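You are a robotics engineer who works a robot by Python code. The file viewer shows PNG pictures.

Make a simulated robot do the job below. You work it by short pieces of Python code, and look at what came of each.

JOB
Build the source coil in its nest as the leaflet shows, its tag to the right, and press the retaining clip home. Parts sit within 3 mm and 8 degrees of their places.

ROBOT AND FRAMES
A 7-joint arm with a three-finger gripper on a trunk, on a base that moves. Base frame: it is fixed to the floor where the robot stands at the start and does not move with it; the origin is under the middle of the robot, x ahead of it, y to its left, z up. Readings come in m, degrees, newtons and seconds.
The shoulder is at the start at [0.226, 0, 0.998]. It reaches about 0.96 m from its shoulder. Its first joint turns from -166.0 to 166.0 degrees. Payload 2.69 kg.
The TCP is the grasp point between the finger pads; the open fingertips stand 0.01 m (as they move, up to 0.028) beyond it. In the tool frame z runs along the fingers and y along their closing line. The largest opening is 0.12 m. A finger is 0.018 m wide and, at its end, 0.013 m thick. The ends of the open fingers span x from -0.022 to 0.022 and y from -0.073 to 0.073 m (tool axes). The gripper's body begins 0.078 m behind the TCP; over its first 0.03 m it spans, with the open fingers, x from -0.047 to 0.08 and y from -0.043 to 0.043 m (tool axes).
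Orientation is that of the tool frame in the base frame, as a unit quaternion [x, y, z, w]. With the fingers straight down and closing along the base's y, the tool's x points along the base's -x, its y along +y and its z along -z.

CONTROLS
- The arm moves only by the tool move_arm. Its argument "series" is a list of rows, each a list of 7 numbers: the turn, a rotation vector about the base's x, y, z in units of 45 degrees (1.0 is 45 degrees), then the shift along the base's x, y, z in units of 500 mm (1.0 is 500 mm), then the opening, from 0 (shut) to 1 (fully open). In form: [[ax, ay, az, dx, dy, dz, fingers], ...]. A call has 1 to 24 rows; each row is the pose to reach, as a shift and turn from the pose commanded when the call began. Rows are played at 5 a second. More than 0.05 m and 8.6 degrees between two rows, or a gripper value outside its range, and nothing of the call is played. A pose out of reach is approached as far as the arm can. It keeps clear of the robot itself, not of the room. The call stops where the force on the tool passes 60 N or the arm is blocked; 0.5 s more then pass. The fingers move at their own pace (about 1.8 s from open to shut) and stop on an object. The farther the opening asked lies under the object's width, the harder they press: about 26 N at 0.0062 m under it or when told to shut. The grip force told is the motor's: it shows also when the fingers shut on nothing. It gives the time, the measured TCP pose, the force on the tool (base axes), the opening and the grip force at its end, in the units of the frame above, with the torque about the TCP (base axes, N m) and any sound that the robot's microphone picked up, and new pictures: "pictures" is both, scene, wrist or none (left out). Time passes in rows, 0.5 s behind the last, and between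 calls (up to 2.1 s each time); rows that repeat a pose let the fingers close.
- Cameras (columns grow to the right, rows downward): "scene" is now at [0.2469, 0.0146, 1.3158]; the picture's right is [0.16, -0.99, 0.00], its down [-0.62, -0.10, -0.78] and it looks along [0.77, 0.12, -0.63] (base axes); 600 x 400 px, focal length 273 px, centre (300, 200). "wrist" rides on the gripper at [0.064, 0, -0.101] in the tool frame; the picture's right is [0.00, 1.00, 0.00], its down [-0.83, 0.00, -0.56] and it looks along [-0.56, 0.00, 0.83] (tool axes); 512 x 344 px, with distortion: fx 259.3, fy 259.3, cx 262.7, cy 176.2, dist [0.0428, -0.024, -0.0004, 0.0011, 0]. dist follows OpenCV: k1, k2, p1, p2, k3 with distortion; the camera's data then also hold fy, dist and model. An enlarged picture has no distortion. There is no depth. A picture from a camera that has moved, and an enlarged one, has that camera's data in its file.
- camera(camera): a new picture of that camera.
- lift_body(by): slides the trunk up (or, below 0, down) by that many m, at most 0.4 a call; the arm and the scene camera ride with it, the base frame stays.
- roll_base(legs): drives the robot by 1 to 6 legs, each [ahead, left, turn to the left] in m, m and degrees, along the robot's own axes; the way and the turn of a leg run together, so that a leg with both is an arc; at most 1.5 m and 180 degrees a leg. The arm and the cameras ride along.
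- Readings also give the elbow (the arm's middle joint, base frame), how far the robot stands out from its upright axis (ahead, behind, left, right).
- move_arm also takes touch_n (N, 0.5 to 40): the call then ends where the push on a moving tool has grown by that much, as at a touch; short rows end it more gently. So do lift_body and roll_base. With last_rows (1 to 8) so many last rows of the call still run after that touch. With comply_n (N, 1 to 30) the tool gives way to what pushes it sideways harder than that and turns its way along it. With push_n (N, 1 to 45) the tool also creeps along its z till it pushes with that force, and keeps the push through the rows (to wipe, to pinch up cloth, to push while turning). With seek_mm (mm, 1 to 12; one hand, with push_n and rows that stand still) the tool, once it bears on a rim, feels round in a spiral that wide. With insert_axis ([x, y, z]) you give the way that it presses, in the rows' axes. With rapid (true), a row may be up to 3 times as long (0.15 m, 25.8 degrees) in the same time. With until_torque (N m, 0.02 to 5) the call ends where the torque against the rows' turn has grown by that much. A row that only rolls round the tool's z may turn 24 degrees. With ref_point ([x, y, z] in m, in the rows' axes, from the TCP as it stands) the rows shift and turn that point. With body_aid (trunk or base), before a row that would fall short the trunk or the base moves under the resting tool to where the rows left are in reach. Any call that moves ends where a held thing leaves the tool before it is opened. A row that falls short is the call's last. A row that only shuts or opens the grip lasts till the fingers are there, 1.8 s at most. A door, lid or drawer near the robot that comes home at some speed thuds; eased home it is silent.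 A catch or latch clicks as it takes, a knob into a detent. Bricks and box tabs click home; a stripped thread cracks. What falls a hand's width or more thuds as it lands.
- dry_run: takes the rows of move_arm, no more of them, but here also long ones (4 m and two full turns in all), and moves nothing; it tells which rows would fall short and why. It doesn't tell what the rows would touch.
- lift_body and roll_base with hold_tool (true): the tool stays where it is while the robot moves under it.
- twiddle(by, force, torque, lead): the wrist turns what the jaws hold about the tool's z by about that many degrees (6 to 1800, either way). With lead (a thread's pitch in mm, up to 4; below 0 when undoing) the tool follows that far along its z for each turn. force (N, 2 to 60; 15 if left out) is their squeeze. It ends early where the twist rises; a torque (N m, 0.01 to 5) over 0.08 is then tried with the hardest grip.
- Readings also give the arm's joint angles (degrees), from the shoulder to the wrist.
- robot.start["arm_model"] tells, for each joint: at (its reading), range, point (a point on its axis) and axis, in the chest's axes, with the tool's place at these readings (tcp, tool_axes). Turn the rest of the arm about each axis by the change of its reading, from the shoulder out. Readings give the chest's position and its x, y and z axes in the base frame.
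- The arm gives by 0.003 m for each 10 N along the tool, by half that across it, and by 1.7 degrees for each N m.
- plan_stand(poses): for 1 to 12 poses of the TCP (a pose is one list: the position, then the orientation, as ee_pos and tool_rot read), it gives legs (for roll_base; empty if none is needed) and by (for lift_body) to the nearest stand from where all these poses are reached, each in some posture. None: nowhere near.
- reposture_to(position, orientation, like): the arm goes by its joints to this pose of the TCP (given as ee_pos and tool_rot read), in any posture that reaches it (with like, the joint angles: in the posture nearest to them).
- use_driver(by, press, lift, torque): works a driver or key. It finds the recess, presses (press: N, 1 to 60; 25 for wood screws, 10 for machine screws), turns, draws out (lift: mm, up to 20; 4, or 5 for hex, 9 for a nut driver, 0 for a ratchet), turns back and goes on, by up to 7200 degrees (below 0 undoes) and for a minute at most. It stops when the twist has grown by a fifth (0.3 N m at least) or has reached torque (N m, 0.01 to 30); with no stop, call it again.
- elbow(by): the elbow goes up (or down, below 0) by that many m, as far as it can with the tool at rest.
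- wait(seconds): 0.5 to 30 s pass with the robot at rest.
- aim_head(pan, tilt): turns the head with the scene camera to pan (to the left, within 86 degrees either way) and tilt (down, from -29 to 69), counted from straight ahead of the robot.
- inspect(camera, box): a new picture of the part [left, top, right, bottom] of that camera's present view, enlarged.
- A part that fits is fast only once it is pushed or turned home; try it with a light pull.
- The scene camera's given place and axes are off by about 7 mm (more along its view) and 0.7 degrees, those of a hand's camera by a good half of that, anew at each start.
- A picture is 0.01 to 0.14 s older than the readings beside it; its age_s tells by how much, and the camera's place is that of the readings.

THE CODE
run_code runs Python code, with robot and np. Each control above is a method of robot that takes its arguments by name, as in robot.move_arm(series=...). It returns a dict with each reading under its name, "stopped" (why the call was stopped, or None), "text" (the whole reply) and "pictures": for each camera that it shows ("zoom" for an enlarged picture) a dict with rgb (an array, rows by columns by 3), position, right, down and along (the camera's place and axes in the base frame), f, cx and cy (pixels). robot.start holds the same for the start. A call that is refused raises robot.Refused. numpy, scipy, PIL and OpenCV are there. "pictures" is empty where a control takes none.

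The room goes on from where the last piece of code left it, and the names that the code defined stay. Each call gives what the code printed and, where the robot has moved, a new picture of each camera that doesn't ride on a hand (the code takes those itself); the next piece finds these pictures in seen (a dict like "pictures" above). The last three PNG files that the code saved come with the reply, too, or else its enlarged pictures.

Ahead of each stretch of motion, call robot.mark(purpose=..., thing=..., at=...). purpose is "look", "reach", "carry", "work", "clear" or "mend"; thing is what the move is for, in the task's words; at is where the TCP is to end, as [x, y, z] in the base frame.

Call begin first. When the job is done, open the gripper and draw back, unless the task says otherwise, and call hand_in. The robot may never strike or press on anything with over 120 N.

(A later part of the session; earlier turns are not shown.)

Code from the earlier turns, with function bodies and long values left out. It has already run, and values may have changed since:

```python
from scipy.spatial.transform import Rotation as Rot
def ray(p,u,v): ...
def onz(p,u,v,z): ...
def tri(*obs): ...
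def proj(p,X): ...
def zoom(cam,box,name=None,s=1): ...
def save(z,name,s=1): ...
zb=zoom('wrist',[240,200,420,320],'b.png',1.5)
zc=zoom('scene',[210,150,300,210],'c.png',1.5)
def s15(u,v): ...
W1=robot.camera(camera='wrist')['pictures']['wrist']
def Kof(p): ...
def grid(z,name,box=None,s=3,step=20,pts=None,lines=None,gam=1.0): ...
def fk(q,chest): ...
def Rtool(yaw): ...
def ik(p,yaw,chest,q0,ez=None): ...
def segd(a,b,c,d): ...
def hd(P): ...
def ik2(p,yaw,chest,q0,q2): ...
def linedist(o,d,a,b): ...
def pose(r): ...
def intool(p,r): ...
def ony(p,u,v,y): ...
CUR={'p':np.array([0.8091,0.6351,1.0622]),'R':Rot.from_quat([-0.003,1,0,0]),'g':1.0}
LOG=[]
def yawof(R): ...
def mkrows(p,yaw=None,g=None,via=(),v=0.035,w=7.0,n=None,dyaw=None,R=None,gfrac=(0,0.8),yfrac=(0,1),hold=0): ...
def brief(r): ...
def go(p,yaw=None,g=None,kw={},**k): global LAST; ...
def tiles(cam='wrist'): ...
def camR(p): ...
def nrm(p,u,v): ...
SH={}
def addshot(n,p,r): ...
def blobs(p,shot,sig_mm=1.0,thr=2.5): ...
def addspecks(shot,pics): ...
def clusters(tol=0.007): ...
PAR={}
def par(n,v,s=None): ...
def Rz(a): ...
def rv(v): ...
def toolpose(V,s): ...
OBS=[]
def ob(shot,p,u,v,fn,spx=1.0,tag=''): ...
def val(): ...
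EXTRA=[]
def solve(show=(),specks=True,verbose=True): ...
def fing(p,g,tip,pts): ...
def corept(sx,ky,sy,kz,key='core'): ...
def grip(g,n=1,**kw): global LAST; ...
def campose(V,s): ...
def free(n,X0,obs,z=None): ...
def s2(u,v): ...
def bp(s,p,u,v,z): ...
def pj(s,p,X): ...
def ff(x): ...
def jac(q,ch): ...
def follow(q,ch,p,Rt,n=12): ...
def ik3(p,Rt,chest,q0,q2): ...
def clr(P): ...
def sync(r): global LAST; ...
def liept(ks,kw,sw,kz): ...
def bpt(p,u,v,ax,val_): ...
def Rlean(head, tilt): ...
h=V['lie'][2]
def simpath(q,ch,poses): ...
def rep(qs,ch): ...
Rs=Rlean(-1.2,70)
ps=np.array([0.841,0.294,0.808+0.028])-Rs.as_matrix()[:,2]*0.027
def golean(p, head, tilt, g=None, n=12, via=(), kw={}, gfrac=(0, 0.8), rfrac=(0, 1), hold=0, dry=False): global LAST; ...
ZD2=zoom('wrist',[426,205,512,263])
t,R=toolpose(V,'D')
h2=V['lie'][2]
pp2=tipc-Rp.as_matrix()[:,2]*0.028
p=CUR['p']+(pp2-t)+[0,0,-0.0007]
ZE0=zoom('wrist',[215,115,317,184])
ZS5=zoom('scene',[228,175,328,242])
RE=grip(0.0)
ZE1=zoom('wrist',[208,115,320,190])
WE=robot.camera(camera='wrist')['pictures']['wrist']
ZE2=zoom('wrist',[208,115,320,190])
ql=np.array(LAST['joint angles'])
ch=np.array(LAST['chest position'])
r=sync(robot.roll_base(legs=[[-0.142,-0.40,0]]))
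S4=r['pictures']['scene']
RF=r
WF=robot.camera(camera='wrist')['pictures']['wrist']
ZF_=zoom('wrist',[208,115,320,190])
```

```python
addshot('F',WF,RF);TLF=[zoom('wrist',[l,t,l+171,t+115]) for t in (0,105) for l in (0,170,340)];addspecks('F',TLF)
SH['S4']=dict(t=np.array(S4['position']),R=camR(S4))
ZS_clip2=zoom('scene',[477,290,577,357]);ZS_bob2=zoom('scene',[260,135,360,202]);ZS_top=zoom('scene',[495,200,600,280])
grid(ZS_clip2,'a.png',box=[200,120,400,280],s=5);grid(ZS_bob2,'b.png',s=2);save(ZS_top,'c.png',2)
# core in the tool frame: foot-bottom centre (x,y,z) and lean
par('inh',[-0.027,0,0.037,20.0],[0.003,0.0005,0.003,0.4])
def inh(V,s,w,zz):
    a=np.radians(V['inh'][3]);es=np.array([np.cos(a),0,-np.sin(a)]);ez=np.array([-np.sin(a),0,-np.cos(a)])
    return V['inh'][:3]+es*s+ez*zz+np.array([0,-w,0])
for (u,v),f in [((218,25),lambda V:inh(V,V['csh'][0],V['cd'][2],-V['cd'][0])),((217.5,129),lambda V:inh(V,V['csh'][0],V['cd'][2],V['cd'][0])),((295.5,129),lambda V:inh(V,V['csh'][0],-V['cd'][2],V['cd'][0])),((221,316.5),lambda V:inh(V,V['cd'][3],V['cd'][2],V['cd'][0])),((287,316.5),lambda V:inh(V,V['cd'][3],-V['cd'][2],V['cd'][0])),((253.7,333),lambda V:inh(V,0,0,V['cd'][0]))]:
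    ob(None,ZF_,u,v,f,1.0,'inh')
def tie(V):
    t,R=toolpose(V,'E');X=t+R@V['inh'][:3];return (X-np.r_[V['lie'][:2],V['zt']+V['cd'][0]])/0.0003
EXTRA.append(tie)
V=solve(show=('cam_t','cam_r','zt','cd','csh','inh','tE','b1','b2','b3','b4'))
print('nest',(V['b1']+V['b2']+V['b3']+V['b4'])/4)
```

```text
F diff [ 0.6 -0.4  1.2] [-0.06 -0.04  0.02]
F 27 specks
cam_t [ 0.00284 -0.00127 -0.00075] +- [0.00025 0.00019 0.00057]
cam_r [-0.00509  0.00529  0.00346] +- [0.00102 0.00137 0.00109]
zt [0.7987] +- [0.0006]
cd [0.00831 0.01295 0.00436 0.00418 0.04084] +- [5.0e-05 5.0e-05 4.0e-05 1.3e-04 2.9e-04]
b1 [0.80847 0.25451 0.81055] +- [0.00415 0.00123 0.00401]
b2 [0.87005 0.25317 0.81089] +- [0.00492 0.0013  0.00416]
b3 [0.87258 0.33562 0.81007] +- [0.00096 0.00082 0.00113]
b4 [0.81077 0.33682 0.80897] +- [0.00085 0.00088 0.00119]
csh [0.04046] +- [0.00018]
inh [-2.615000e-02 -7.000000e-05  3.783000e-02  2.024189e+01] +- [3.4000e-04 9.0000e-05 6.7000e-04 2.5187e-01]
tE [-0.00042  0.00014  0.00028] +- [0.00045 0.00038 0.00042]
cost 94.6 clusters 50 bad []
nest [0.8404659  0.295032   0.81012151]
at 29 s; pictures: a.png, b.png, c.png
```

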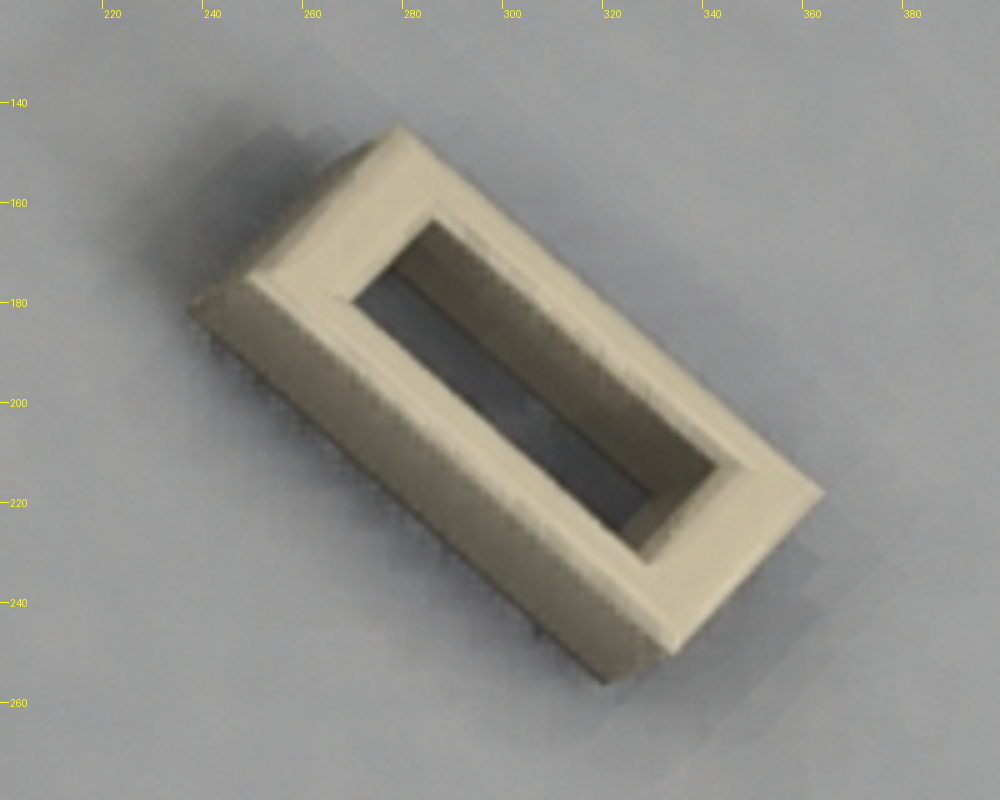

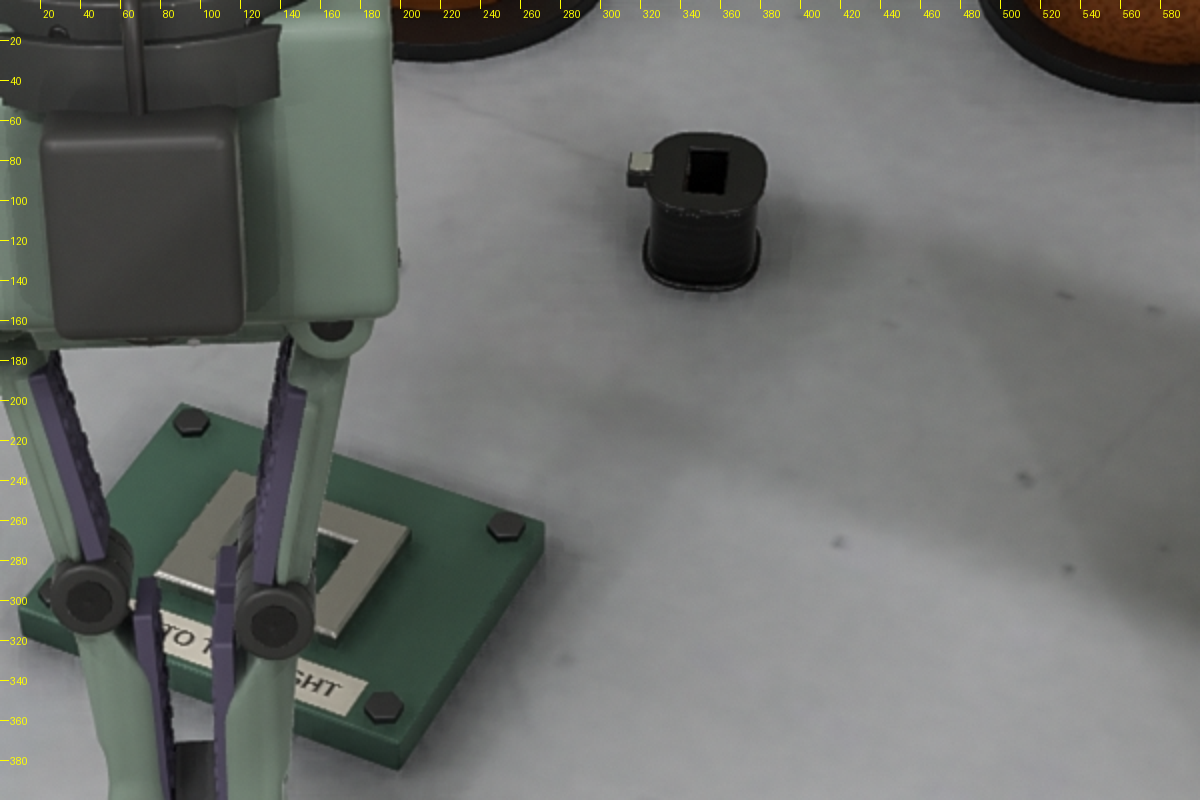

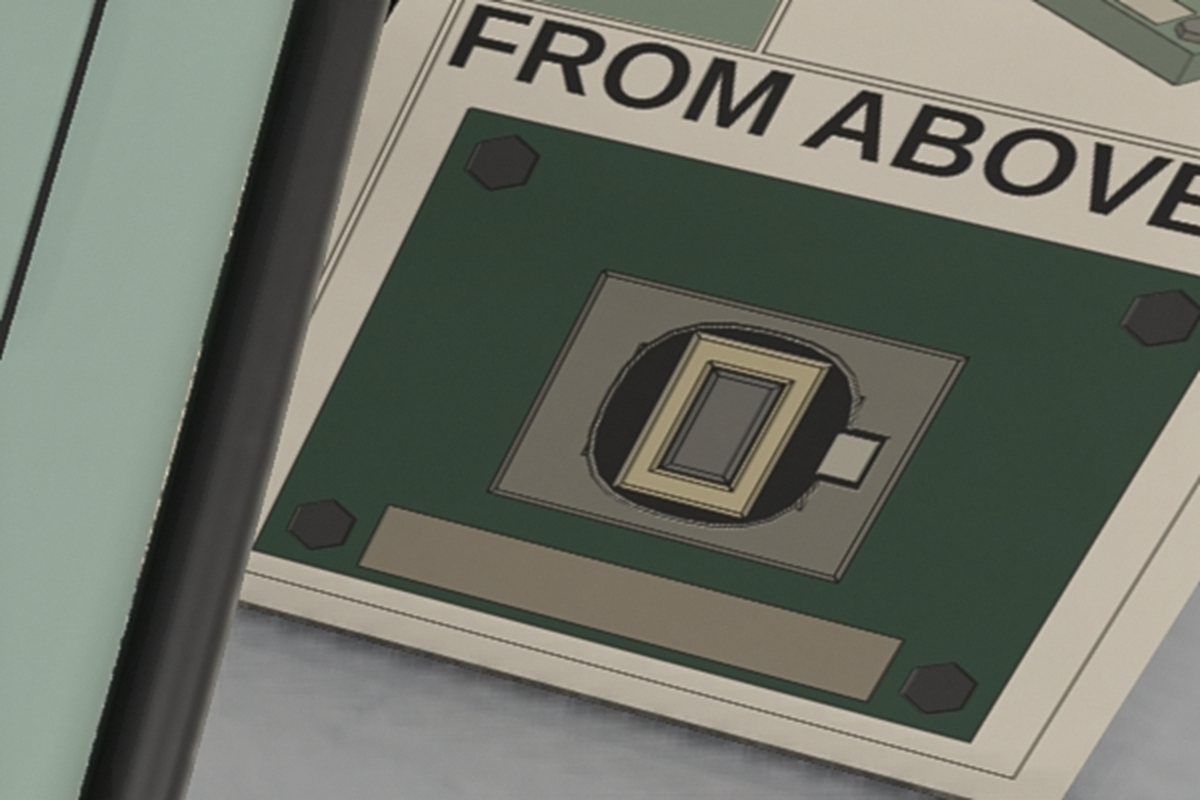

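```python
CUR['p']=np.array([0.7463,0.2638,0.8735])
hh=np.degrees(np.arctan2(*(lambda R:(R[0,1],-R[1,1]))(Rot.from_quat(RF['tool_rot']).as_matrix())));print(hh,CUR['ht'])
Rs=Rlean(-1.2,69.8);pH=np.array([0.8405,0.295,0.828])-Rs.as_matrix()@V['inh'][:3];print(pH)
robot.mark(purpose='carry',thing='core',at=(pH-[0,0,0.02]).round(4).tolist())
golean(pH,-1.2,69.8,n=16,via=[[0.785,0.283,0.88]],dry=True)
RG_=golean(pH,-1.2,69.8,n=16,via=[[0.785,0.283,0.88]])
WG=robot.camera(camera='wrist')['pictures']['wrist'];save(WG,'a.png',2)
ZG0=zoom('wrist',[208,115,320,190]);grid(ZG0,'b.png',s=2)
```

```text
27.3496967766395 (np.float64(27.42230108605029), -20)
[0.81403383 0.29548912 0.865604  ]
every row is in reach
t 32.8 stop None pos [0.8142, 0.2962, 0.8653] yaw 178.58 tilt [53.79 -0.9 ] F [-0.1, -0.1, 0.2] M [0.0, 0.03, 0.01] grip 0.0088 25.7
  q [2.9, 107.2, -114.6, 127.6, -146.1, 105.1, 130.5] elbow [0.7233, 0.0137, 1.1265] chest [0.2754, -0.0017, 1.0336]
  >> joints allow a turn about the tool's z of: [60.0, -310.0]
at 33 s; pictures: scene, a.png, b.png
```

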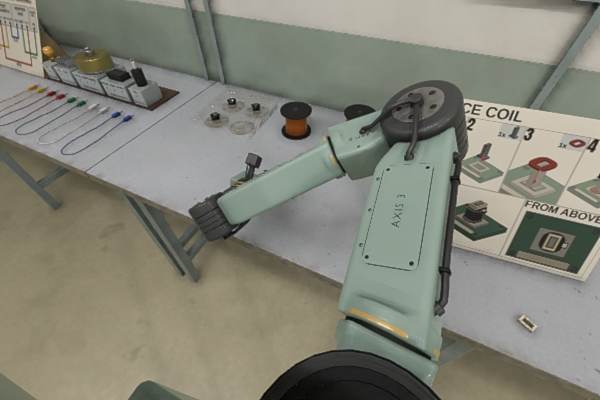

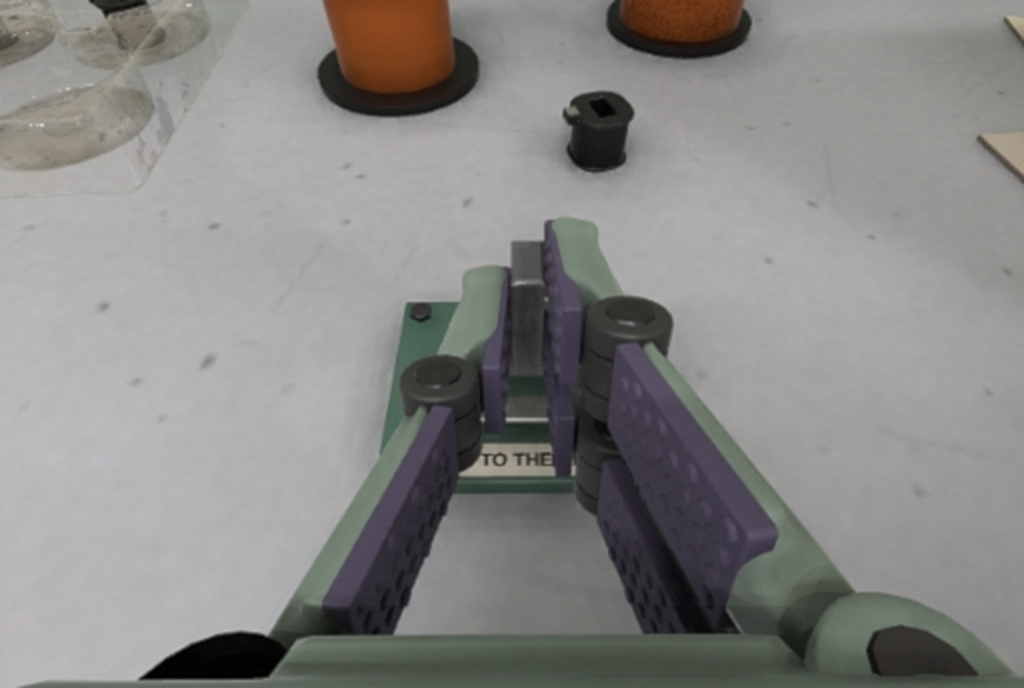

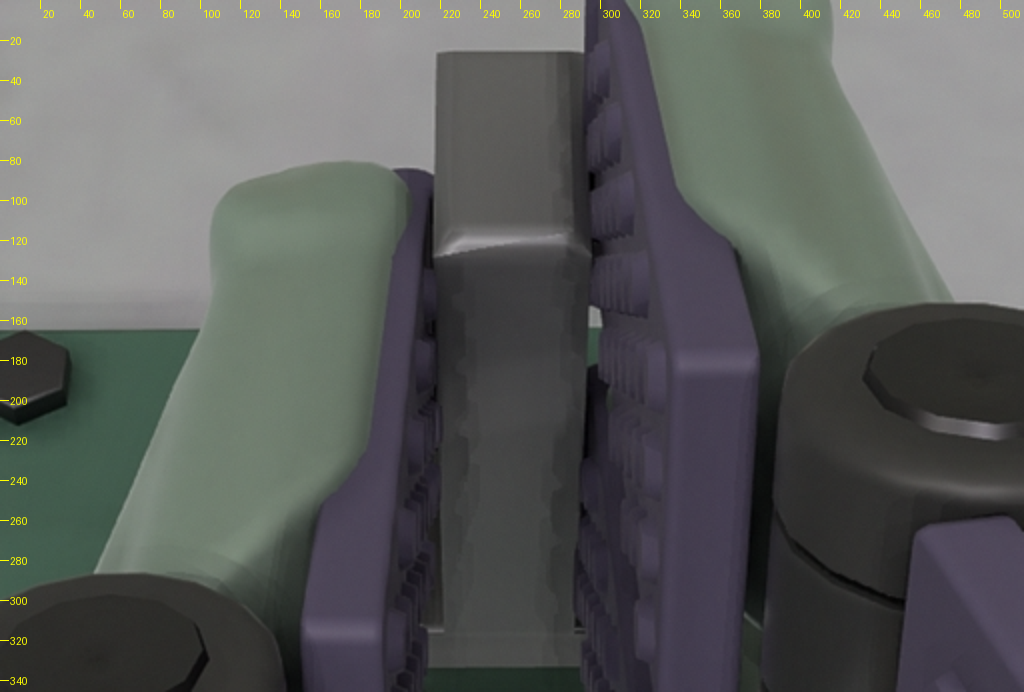

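```python
addshot('G',WG,RG_);TLG=tiles();addspecks('G',TLG)
ZG1=zoom('wrist',[175,140,261,198]);ZG2=zoom('wrist',[180,180,300,261])
ZG_bob=zoom('wrist',[256,36,342,94])
grid(ZG1,'a.png',box=[60,30,330,346],s=3);grid(ZG2,'b.png',s=3);grid(zb,'c.png',box=[70,55,245,170],s=8,step=10)
```

```text
G diff [ 0.1 -2.9  0.6] [0.01 0.08 0.16]
G 34 specks
at 33 s; pictures: a.png, b.png, c.png
```

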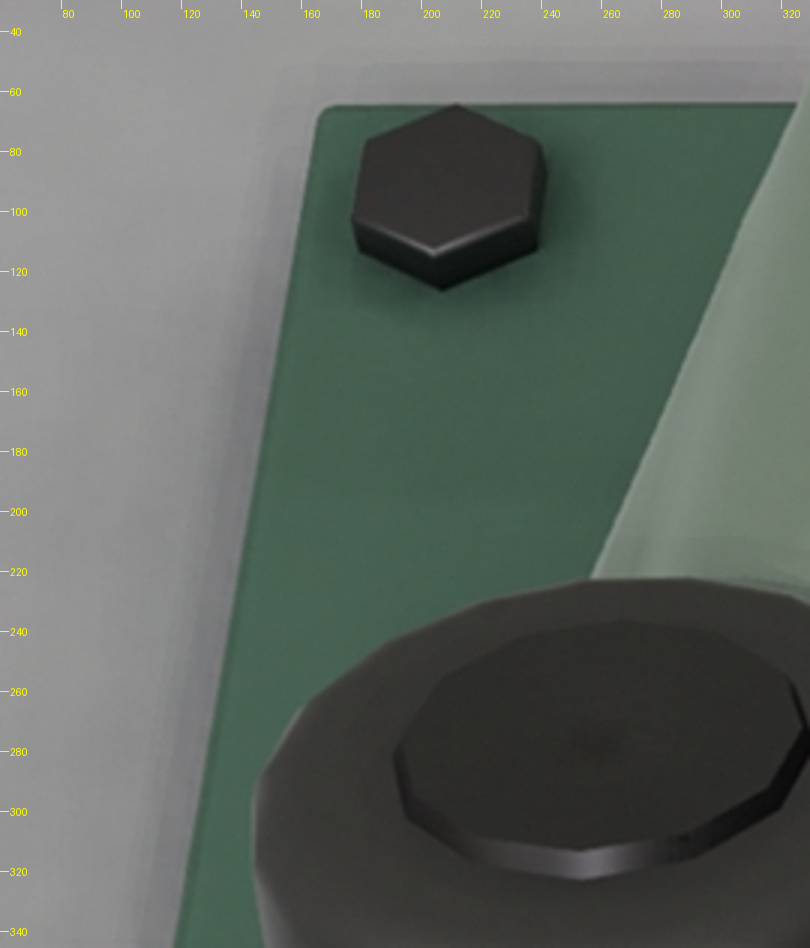

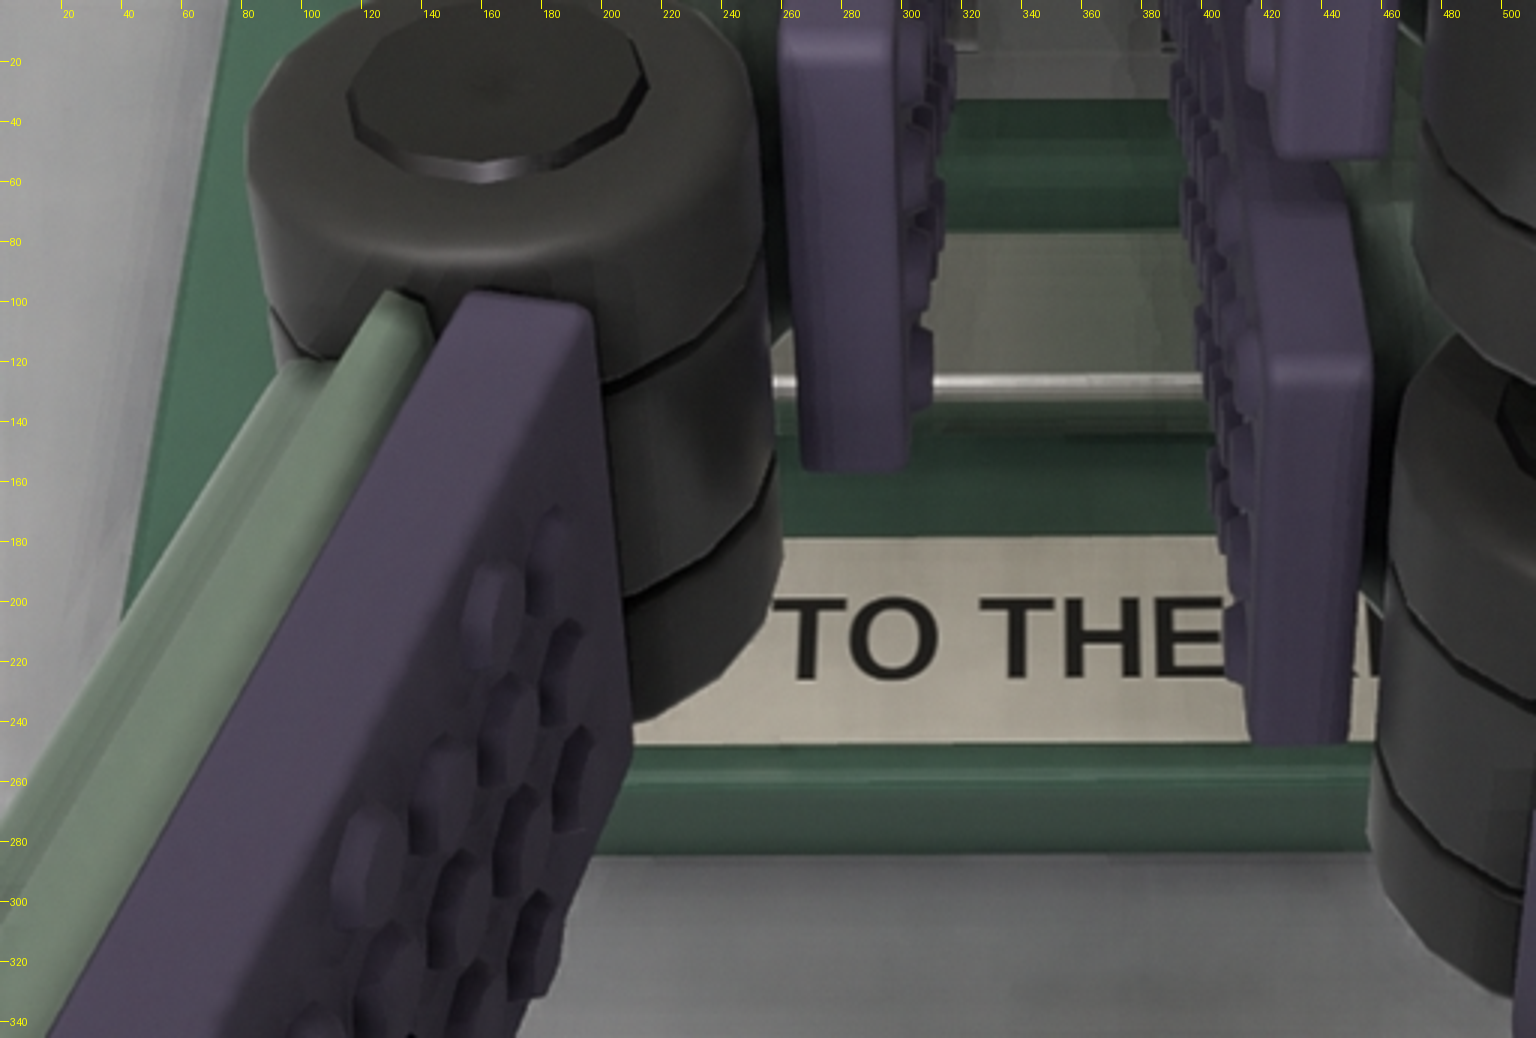

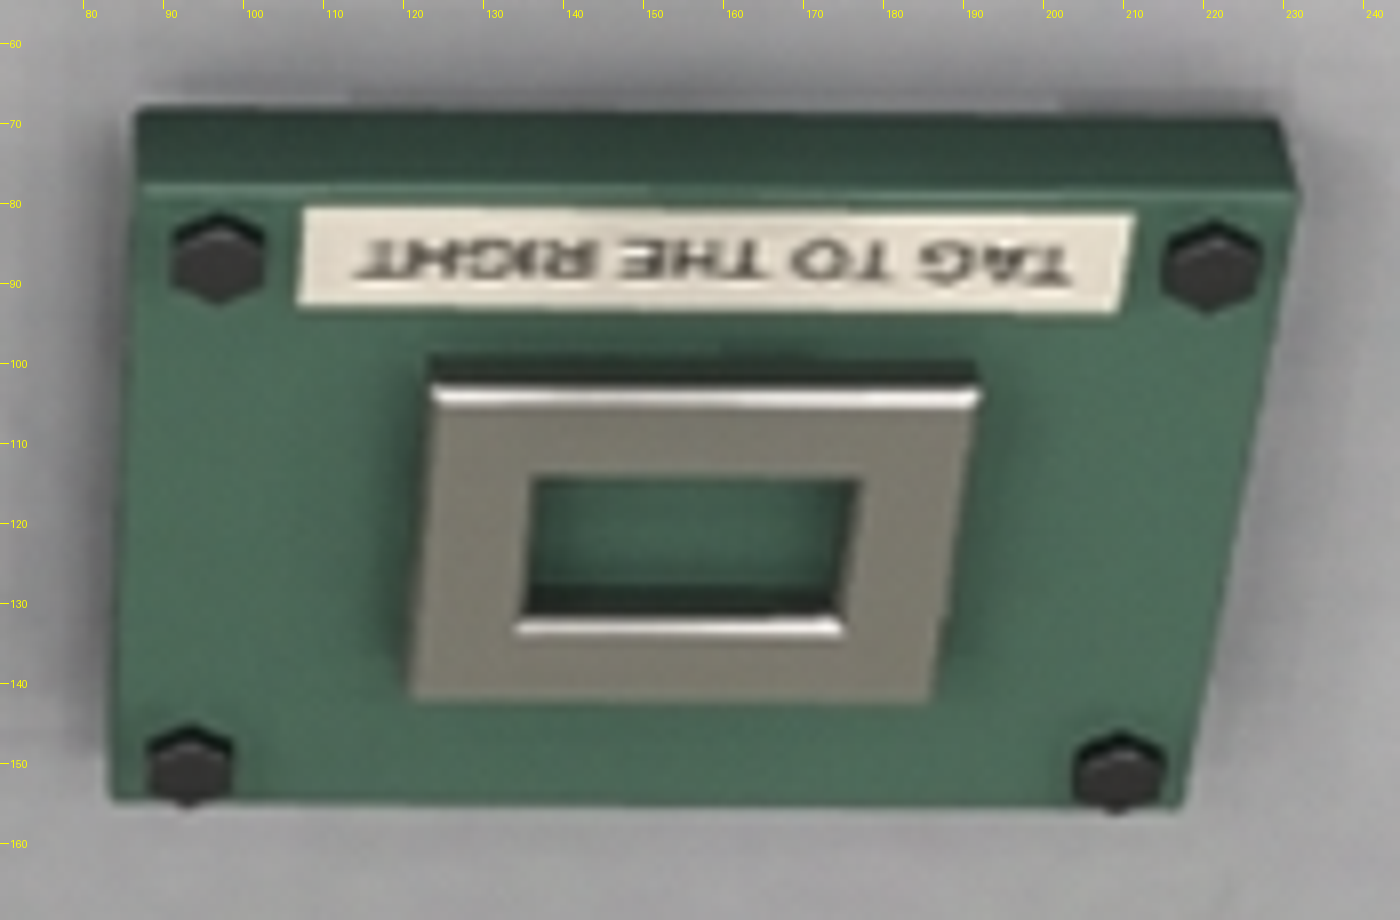

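```python
par('nest',[0.8405,0.295,-1.2]);par('pl',[0.037,0.047,0.009],0.005);par('bo',[0.031,0.041,0.002],0.004);par('fr',[0.018,0.023,0.004],0.004);par('po',[0.0095,0.014],0.003);par('la',[-0.035,-0.025,0.035,0.013,0.002],0.004)
def N(V,u,w,z): return np.r_[V['nest'][:2],V['zt']]+Rz(V['nest'][2])@np.array([u,w,z])
def npt(kind,su,sw):
    def f(V):
        tp=V['pl'][2]
        if kind=='pb': return N(V,su*V['pl'][0],sw*V['pl'][1],0)
        if kind=='pt': return N(V,su*V['pl'][0],sw*V['pl'][1],tp)
        if kind=='bo': return N(V,su*V['bo'][0],sw*V['bo'][1],tp+V['bo'][2])
        if kind=='fb': return N(V,su*V['fr'][0],sw*V['fr'][1],tp)
        if kind=='ft': return N(V,su*V['fr'][0],sw*V['fr'][1],tp+V['fr'][2])
        if kind=='po': return N(V,su*V['po'][0],sw*V['po'][1],tp+V['fr'][2])
        if kind=='la': return N(V,V['la'][0 if su<0 else 1],sw*V['la'][2],tp+0.0002)
        if kind=='T': return N(V,(V['la'][0]+V['la'][1])/2,V['la'][3 if sw>0 else 4],tp+0.0002)
    return f
def obl(shot,p,u,v,fa,fb,spx=1.0):
    xy=np.r_[nrm(p,u,v),1];sig=spx/p['f']
    def f(V):
        c,R=campose(V,shot);l=np.cross(R.T@(fa(V)-c),R.T@(fb(V)-c));return (l@xy)/np.hypot(l[0],l[1])/sig
    EXTRA.append(f);return f
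OBS[:]=[o for o in OBS if o[4] not in('b1','b2','b3','b4')]
for k in('b1','b2','b3','b4'):PAR.pop(k)
def addn(shot,p,L,sp):
    for u,v,k,su,sw in L: ob(shot,p,u,v,npt(k,su,sw),sp*(1.6 if k in('po','ft','pt') else 1),'n'+k)
addn('0',zb,[(86.5,68,'pb',-1,-1),(229.5,69.5,'pb',-1,1),(86.5,78,'pt',-1,-1),(232,79,'pt',-1,1),(83,155,'pt',1,-1),(217.5,156,'pt',1,1),(97,88,'bo',-1,-1),(221,89,'bo',-1,1),(93.3,151.2,'bo',1,-1),(209.5,152,'bo',1,1),(123,103.5,'ft',-1,-1),(192.3,104,'ft',-1,1),(120.8,142,'ft',1,-1),(186,142.7,'ft',1,1),(136.2,114,'po',-1,-1),(177.5,114.3,'po',-1,1),(134.5,132.7,'po',1,-1),(174.7,133,'po',1,1),(107.5,80.5,'la',-1,-1),(211.5,81.3,'la',-1,1),(106.5,92.8,'la',1,-1),(209.3,93.8,'la',1,1),(177.3,87.4,'T',0,1),(160.7,87.3,'T',0,-1)],0.4)
addn('G',ZG1,[(165.5,64.5,'pt',1,1),(207.7,88.7,'bo',1,1)],1.0);addn('G',ZG2,[(269,212.5,'T',0,1),(338.7,212.3,'T',0,-1)],1.0)
addn('D',ZD2,[(146,217,'pb',-1,1),(163,255,'pt',-1,1),(215,262.5,'bo',-1,1),(417,324.5,'bo',-1,-1),(316,250,'fb',-1,1),(325,268,'ft',-1,1),(441,304,'ft',-1,-1),(396,263,'po',-1,1),(465,284,'po',-1,-1),(496,232,'po',1,1)],1.8)
addn('S4',ZS_bob2,[(95.5,209.7,'bo',1,1),(253,262,'bo',1,-1),(192,352.5,'bo',-1,-1),(91,201,'pt',1,1),(272.5,261,'pt',1,-1),(199.5,369,'pt',-1,-1),(199.5,385,'pb',-1,-1),(118,235,'ft',1,1),(206,263,'ft',1,-1),(168,318,'ft',-1,-1),(78,286.5,'ft',-1,1)],1.0)
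addn('S0',zc,[(*s15(371,541),'bo',-1,-1),(*s15(437,409),'bo',1,-1),(*s15(178,382),'bo',1,1)],1.5)
addn('1',W1,[(*s2(92,225),'bo',1,1),(*s2(51,129),'bo',-1,1)],0.8)
LG=[obl('G',ZG1,117.5,345,npt('pt',-1,1),npt('pt',1,1),1.5),obl('G',ZG1,325,63.7,npt('pt',1,-1),npt('pt',1,1),1.5),obl('G',ZG2,76,0,npt('pt',-1,1),npt('pt',1,1),1.2),obl('G',ZG2,40,205,npt('pt',-1,1),npt('pt',1,1),1.2)]
for u,v,k,su,sp in [(350,77,'po',-1,1.5),(350,129,'ft',-1,2.5),(350,145,'fb',-1,1.5),(265,178.7,'la',1,0.7),(400,178.2,'la',1,0.7),(215,248,'la',-1,0.7),(455,247,'la',-1,0.7),(330,258,'pt',-1,2),(205,284.7,'pb',-1,0.7),(450,283.2,'pb',-1,0.7)]:
    LG.append(obl('G',ZG2,u,v,npt(k,su,-1),npt(k,su,1),sp))
V=solve(show=('cam_t','cam_r','zt','nest','pl','bo','fr','po','la','inh','tG','rG','cd'))
print(np.round([f(V) for f in LG],1))
t,R=toolpose(V,'G');foot=t+R@V['inh'][:3];seat=N(V,0,0,V['pl'][2])
print('foot',foot,'seat',seat,'delta',(seat-foot).round(4),'axis',(R@(inh(V,1,0,0)-inh(V,0,0,0))).round(4),'head',np.degrees(np.arctan2(R[0,1],-R[1,1])))
```

```text
cam_t [ 0.00288 -0.00123 -0.00168] +- [0.00022 0.00017 0.00043]
cam_r [-0.00487  0.00537  0.00326] +- [0.00091 0.0011  0.00095]
zt [0.7994] +- [0.00044]
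cd [0.00832 0.01296 0.00436 0.00419 0.04086] +- [4.0e-05 5.0e-05 4.0e-05 1.3e-04 2.8e-04]
inh [-2.623000e-02 -4.000000e-05  3.711000e-02  2.021383e+01] +- [3.4000e-04 8.0000e-05 5.6000e-04 2.5135e-01]
nest [ 0.84141  0.29475 -0.96554] +- [0.00036 0.00033 0.09617]
pl [0.03763 0.04759 0.00969] +- [0.00013 0.00012 0.00019]
bo [0.03118 0.04093 0.00225] +- [0.00013 0.00011 0.00017]
fr [0.01887 0.02286 0.00441] +- [0.00016 0.00018 0.00019]
po [0.00928 0.01385] +- [0.00018 0.00021]
la [-0.03594 -0.02475  0.03426  0.01272  0.00213] +- [0.00013 0.00013 0.00014 0.00017 0.00017]
tG [-8.4e-04 -5.0e-05 -1.6e-04] +- [0.00045 0.00034 0.00039]
rG [ 0.00084  0.0012  -0.00112] +- [0.00147 0.00174 0.00139]
cost 124.4 clusters 58 bad [('0', 'nT', [2.8, -0.7])]
[ 0.7  0.1  0.6  0.6  0.1  0.7 -0.3 -0.2 -0.4  0.1 -0.3  0.5 -0.5 -0.2]
foot [0.83914894 0.29441645 0.82799398] seat [0.84141225 0.29474749 0.80909364] delta [ 0.0023  0.0003 -0.0189] axis [ 0.     -0.0035  1.    ] head -0.9977322780149877
at 33 s; pictures: none, as the robot has not moved
```

```python
p=CUR['p']+(seat-foot)+[0,0,0.0062]
RH=golean(p,-1.17,69.8,n=4)
WH=robot.camera(camera='wrist')['pictures']['wrist'];addshot('H',WH,RH)
ZH1=zoom('wrist',[170,120,256,178]);ZH2=zoom('wrist',[200,165,320,246])
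grid(ZH1,'a.png',box=[40,30,330,346],s=3);grid(ZH2,'b.png',s=3)
```

```text
t 34.0 stop None pos [0.8166, 0.295, 0.8536] yaw 178.58 tilt [53.76 -0.9 ] F [0.0, -0.8, -0.4] M [-0.02, -0.01, 0.01] grip 0.0088 26.3
  q [2.5, 106.0, -116.2, 126.8, -147.5, 104.8, 131.0] elbow [0.7277, 0.0142, 1.1176] chest [0.2754, -0.0017, 1.0336]
  >> joints allow a turn about the tool's z of: [60.0, -320.0]
H diff [-0.2 -0.7 -1.2] [-0.02  0.04  0.11]
at 34 s; pictures: scene, a.png, b.png
```

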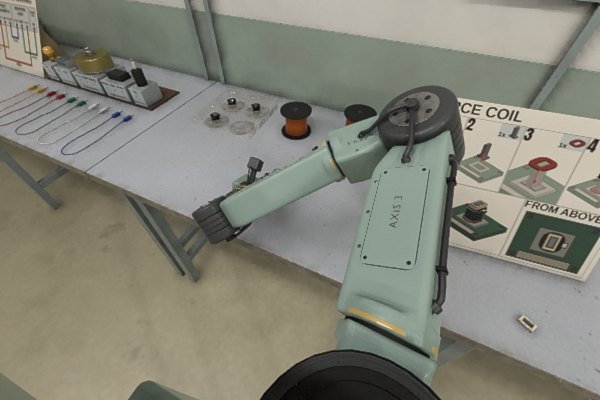

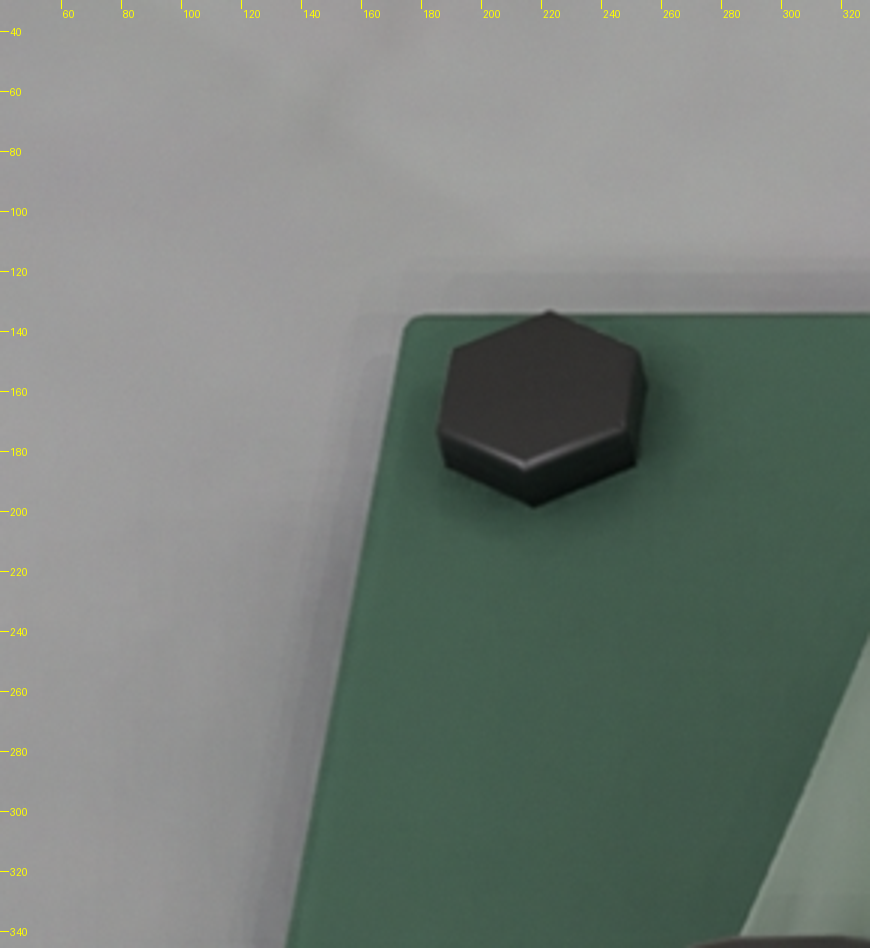

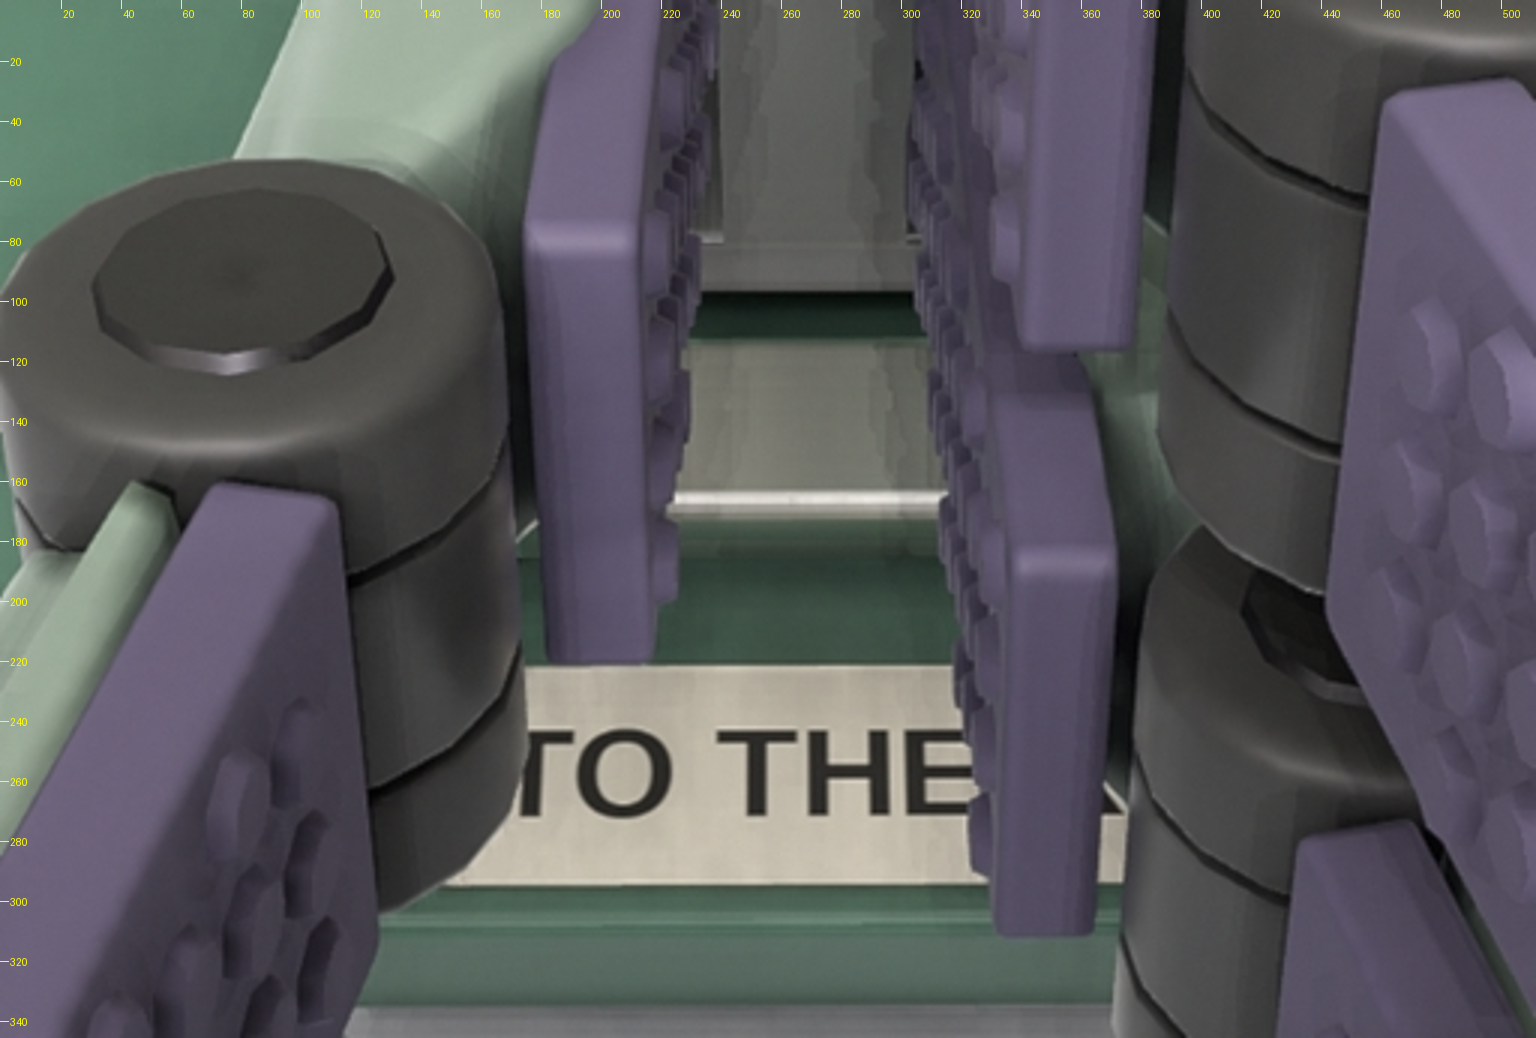

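```python
addn('H',ZH1,[(174.7,134.7,'pt',1,1),(218.5,158.8,'bo',1,1)],1.0);addn('H',ZH2,[(177.3,257.7,'T',0,1),(251.5,257.7,'T',0,-1)],1.0)
LH=[obl('H',ZH1,135,345,npt('pt',-1,1),npt('pt',1,1),1.5),obl('H',ZH1,329,133.8,npt('pt',1,-1),npt('pt',1,1),1.5)]
for u,v,k,su,sp in [(270,112.5,'po',-1,1.5),(270,168,'ft',-1,2.5),(270,186,'fb',-1,1.5),(178,221.5,'la',1,0.7),(315,221.2,'la',1,0.7),(135,295,'la',-1,0.7),(370,294,'la',-1,0.7),(250,305.5,'pt',-1,2),(122,335.5,'pb',-1,0.7),(368,334.2,'pb',-1,0.7)]:
    LH.append(obl('H',ZH2,u,v,npt(k,su,-1),npt(k,su,1),sp))
V=solve(show=('zt','nest','inh','tH','rH'))
print(np.round([f(V) for f in LH],1))
t,R=toolpose(V,'H');foot=t+R@V['inh'][:3];seat=N(V,0,0,V['pl'][2])
print('foot',foot,'seat',seat,'delta',(seat-foot).round(4),'axis',(R@(inh(V,1,0,0)-inh(V,0,0,0))).round(4),'head',np.degrees(np.arctan2(R[0,1],-R[1,1])))
```

```text
zt [0.79945] +- [0.00038]
inh [-2.625000e-02 -4.000000e-05  3.704000e-02  2.022828e+01] +- [3.4000e-04 8.0000e-05 5.3000e-04 2.5121e-01]
nest [ 0.84137  0.29471 -0.95472] +- [0.00034 0.00029 0.08676]
tH [-1.8e-04 -9.0e-05  1.3e-04] +- [0.00037 0.00031 0.0004 ]
rH [ 0.00045 -0.00015  0.00147] +- [0.00197 0.00194 0.00155]
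cost 135.1 clusters 59 bad [('0', 'nT', [3.4, -0.8])]
[ 0.8 -0.   0.6  0.8 -0.3  0.1 -0.1  0.1  0.5  0.8 -0.9 -0. ]
foot [0.84198649 0.29430452 0.81569897] seat [0.84136931 0.29471252 0.809148  ] delta [-0.0006  0.0004 -0.0066] axis [-2.0e-04 -2.9e-03  1.0e+00] head -0.874589593017145
at 34 s; pictures: none, as the robot has not moved
```

```python
def steps(ds,g=None,**kw):
    global LAST
    g=CUR['g'] if g is None else g
    rows=[[0,0,0,*(float(a)/0.5 for a in d),float(g)] for d in ds]
    r=robot.move_arm(series=rows,**kw);LAST=r;LOG.append(r);brief(r);CUR['g']=g
    return r
robot.mark(purpose='carry',thing='core',at=[0.816,0.2954,0.847])
z0=RH['ee_pos'][2]
ds=[[-0.0006,0.0004,-z] for z in (0.001,0.0025,0.004,0.0052,0.0062,0.007,0.0078,0.0086)]
RI=steps(ds,touch_n=3)
print('sank',z0-RI['ee_pos'][2])
ZI2=zoom('wrist',[200,150,320,231]);grid(ZI2,'b.png',s=3)
```

```text
t 36.0 stop stopped in row 7: the force on the tool changed by as much as was asked; the commanded pose now lies on the row's line, as far along as the tool got pos [0.8162, 0.2951, 0.8481] yaw 178.85 tilt [53.8  -0.83] F [0.1, -0.3, 0.6] M [-0.07, -0.08, 0.01] grip 0.0088 25.5
  q [2.1, 105.8, -117.0, 126.7, -147.8, 104.8, 131.7] elbow [0.7284, 0.0177, 1.1135] chest [0.2753, -0.0018, 1.0336]
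  >> joints allow a turn about the tool's z of: [60.0, -320.0]
  >> stopped in row 7: the force on the tool changed by as much as was asked; the commanded pose now lies on the row's line, as far along as the tool got
sank 0.00550000000000006
at 36 s; pictures: scene, b.png
```

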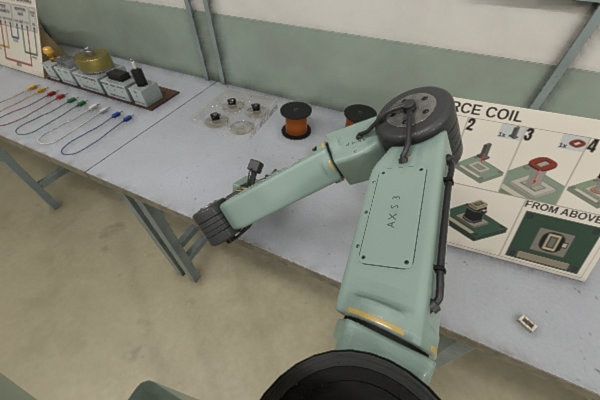

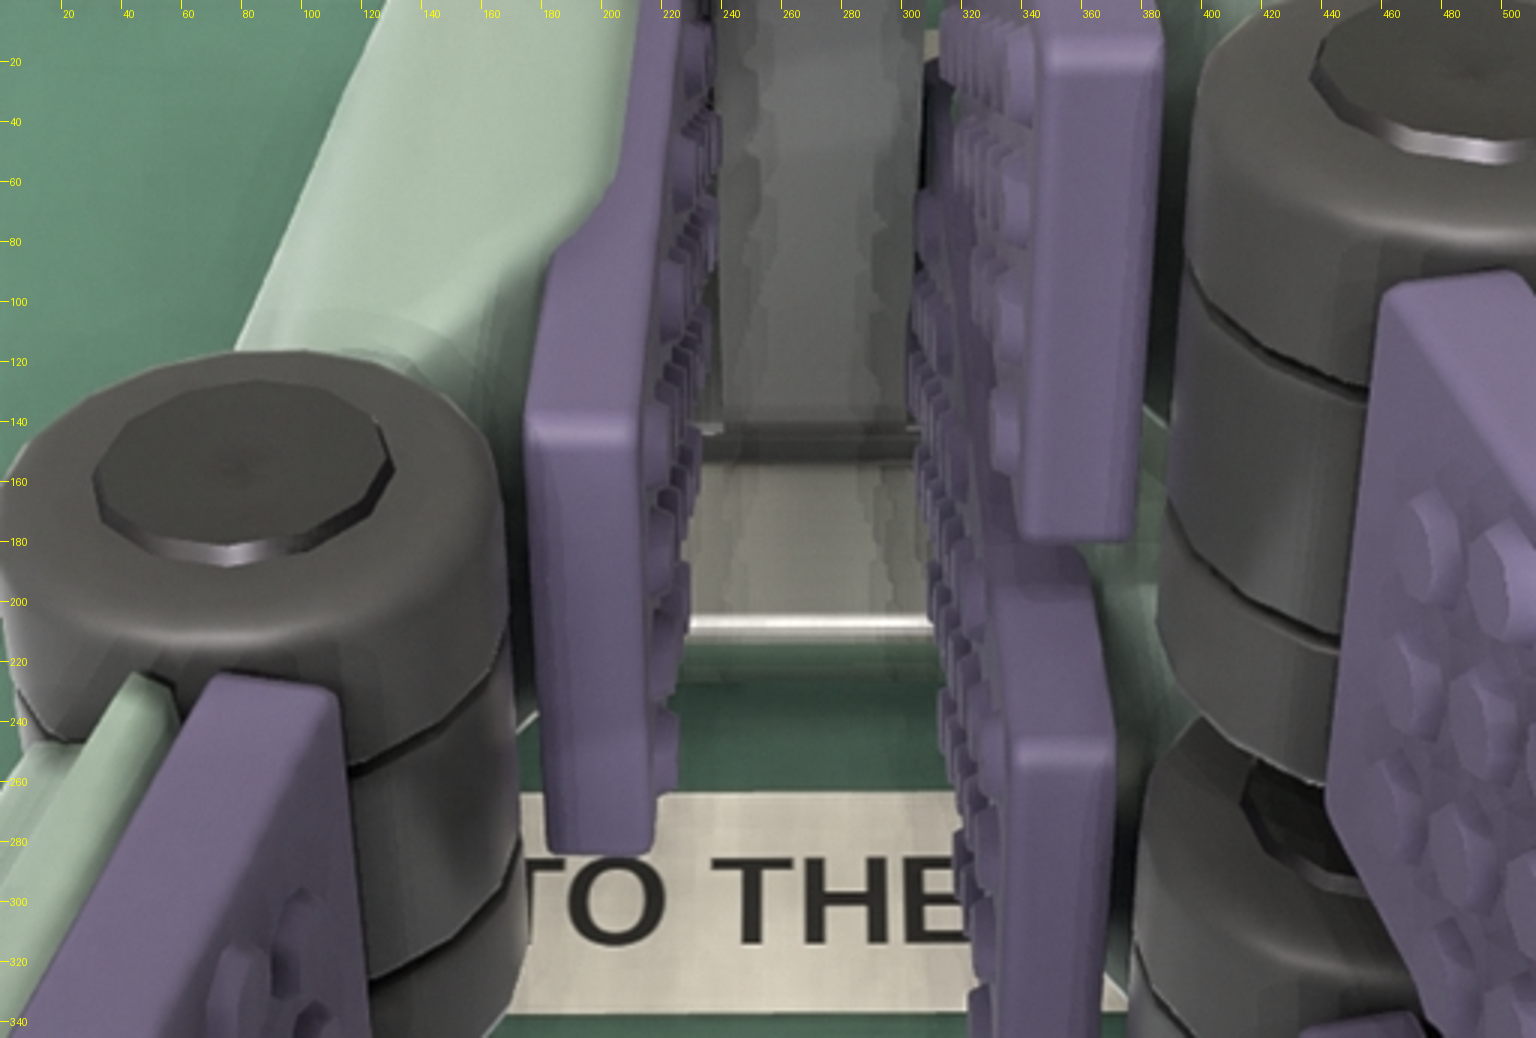

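```python
CUR['p']=np.array([0.8160,0.2953,0.8473])
robot.mark(purpose='clear',thing='core',at=[0.83,0.28,0.95])
r=grip(0.046/0.12)
RJ=golean([0.83,0.28,0.95],-4,0,n=13,via=[[0.812,0.293,0.895]],rfrac=(0.08,1))
WJ=robot.camera(camera='wrist')['pictures']['wrist'];save(WJ,'a.png',2);addshot('J',WJ,RJ)
uv=proj(WJ,[0.8414,0.2947,0.83])[0];ZJ=zoom('wrist',[uv[0]-60,uv[1]-40,uv[0]+60,uv[1]+41]);grid(ZJ,'b.png',s=3)
uv=proj(S4,[0.8414,0.2947,0.83])[0];ZS6=zoom('scene',[uv[0]-50,uv[1]-33,uv[0]+50,uv[1]+34]);grid(ZS6,'c.png',s=2)
```

```text
t 37.0 stop None pos [0.8162, 0.2951, 0.8481] yaw 178.85 tilt [53.8  -0.83] F [-1.5, 0.4, -0.6] M [0.0, -0.02, -0.03] grip 0.0457 0.0
  q [2.1, 105.8, -117.0, 126.7, -147.8, 104.8, 131.7] elbow [0.7284, 0.0177, 1.1135] chest [0.2753, -0.0018, 1.0337]
  >> mean force: [0.15, 0.03, 0.27]
  >> joints allow a turn about the tool's z of: [60.0, -320.0]
t 39.8 stop None pos [0.8286, 0.2804, 0.9509] yaw 175.99 tilt [0.12 0.11] F [0.7, -0.3, -0.3] M [-0.02, 0.0, 0.02] grip 0.0457 0.1
  q [15.4, 105.2, -82.4, 90.8, -74.5, 97.0, 81.4] elbow [0.7178, -0.0574, 1.1314] chest [0.2755, -0.0018, 1.034]
  >> joints allow a turn about the tool's z of: [90.0, -250.0]
J diff [-0.1 -0.5  0.1] [0.02 0.17 0.2 ]
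at 40 s; pictures: scene, a.png, b.png, c.png
```

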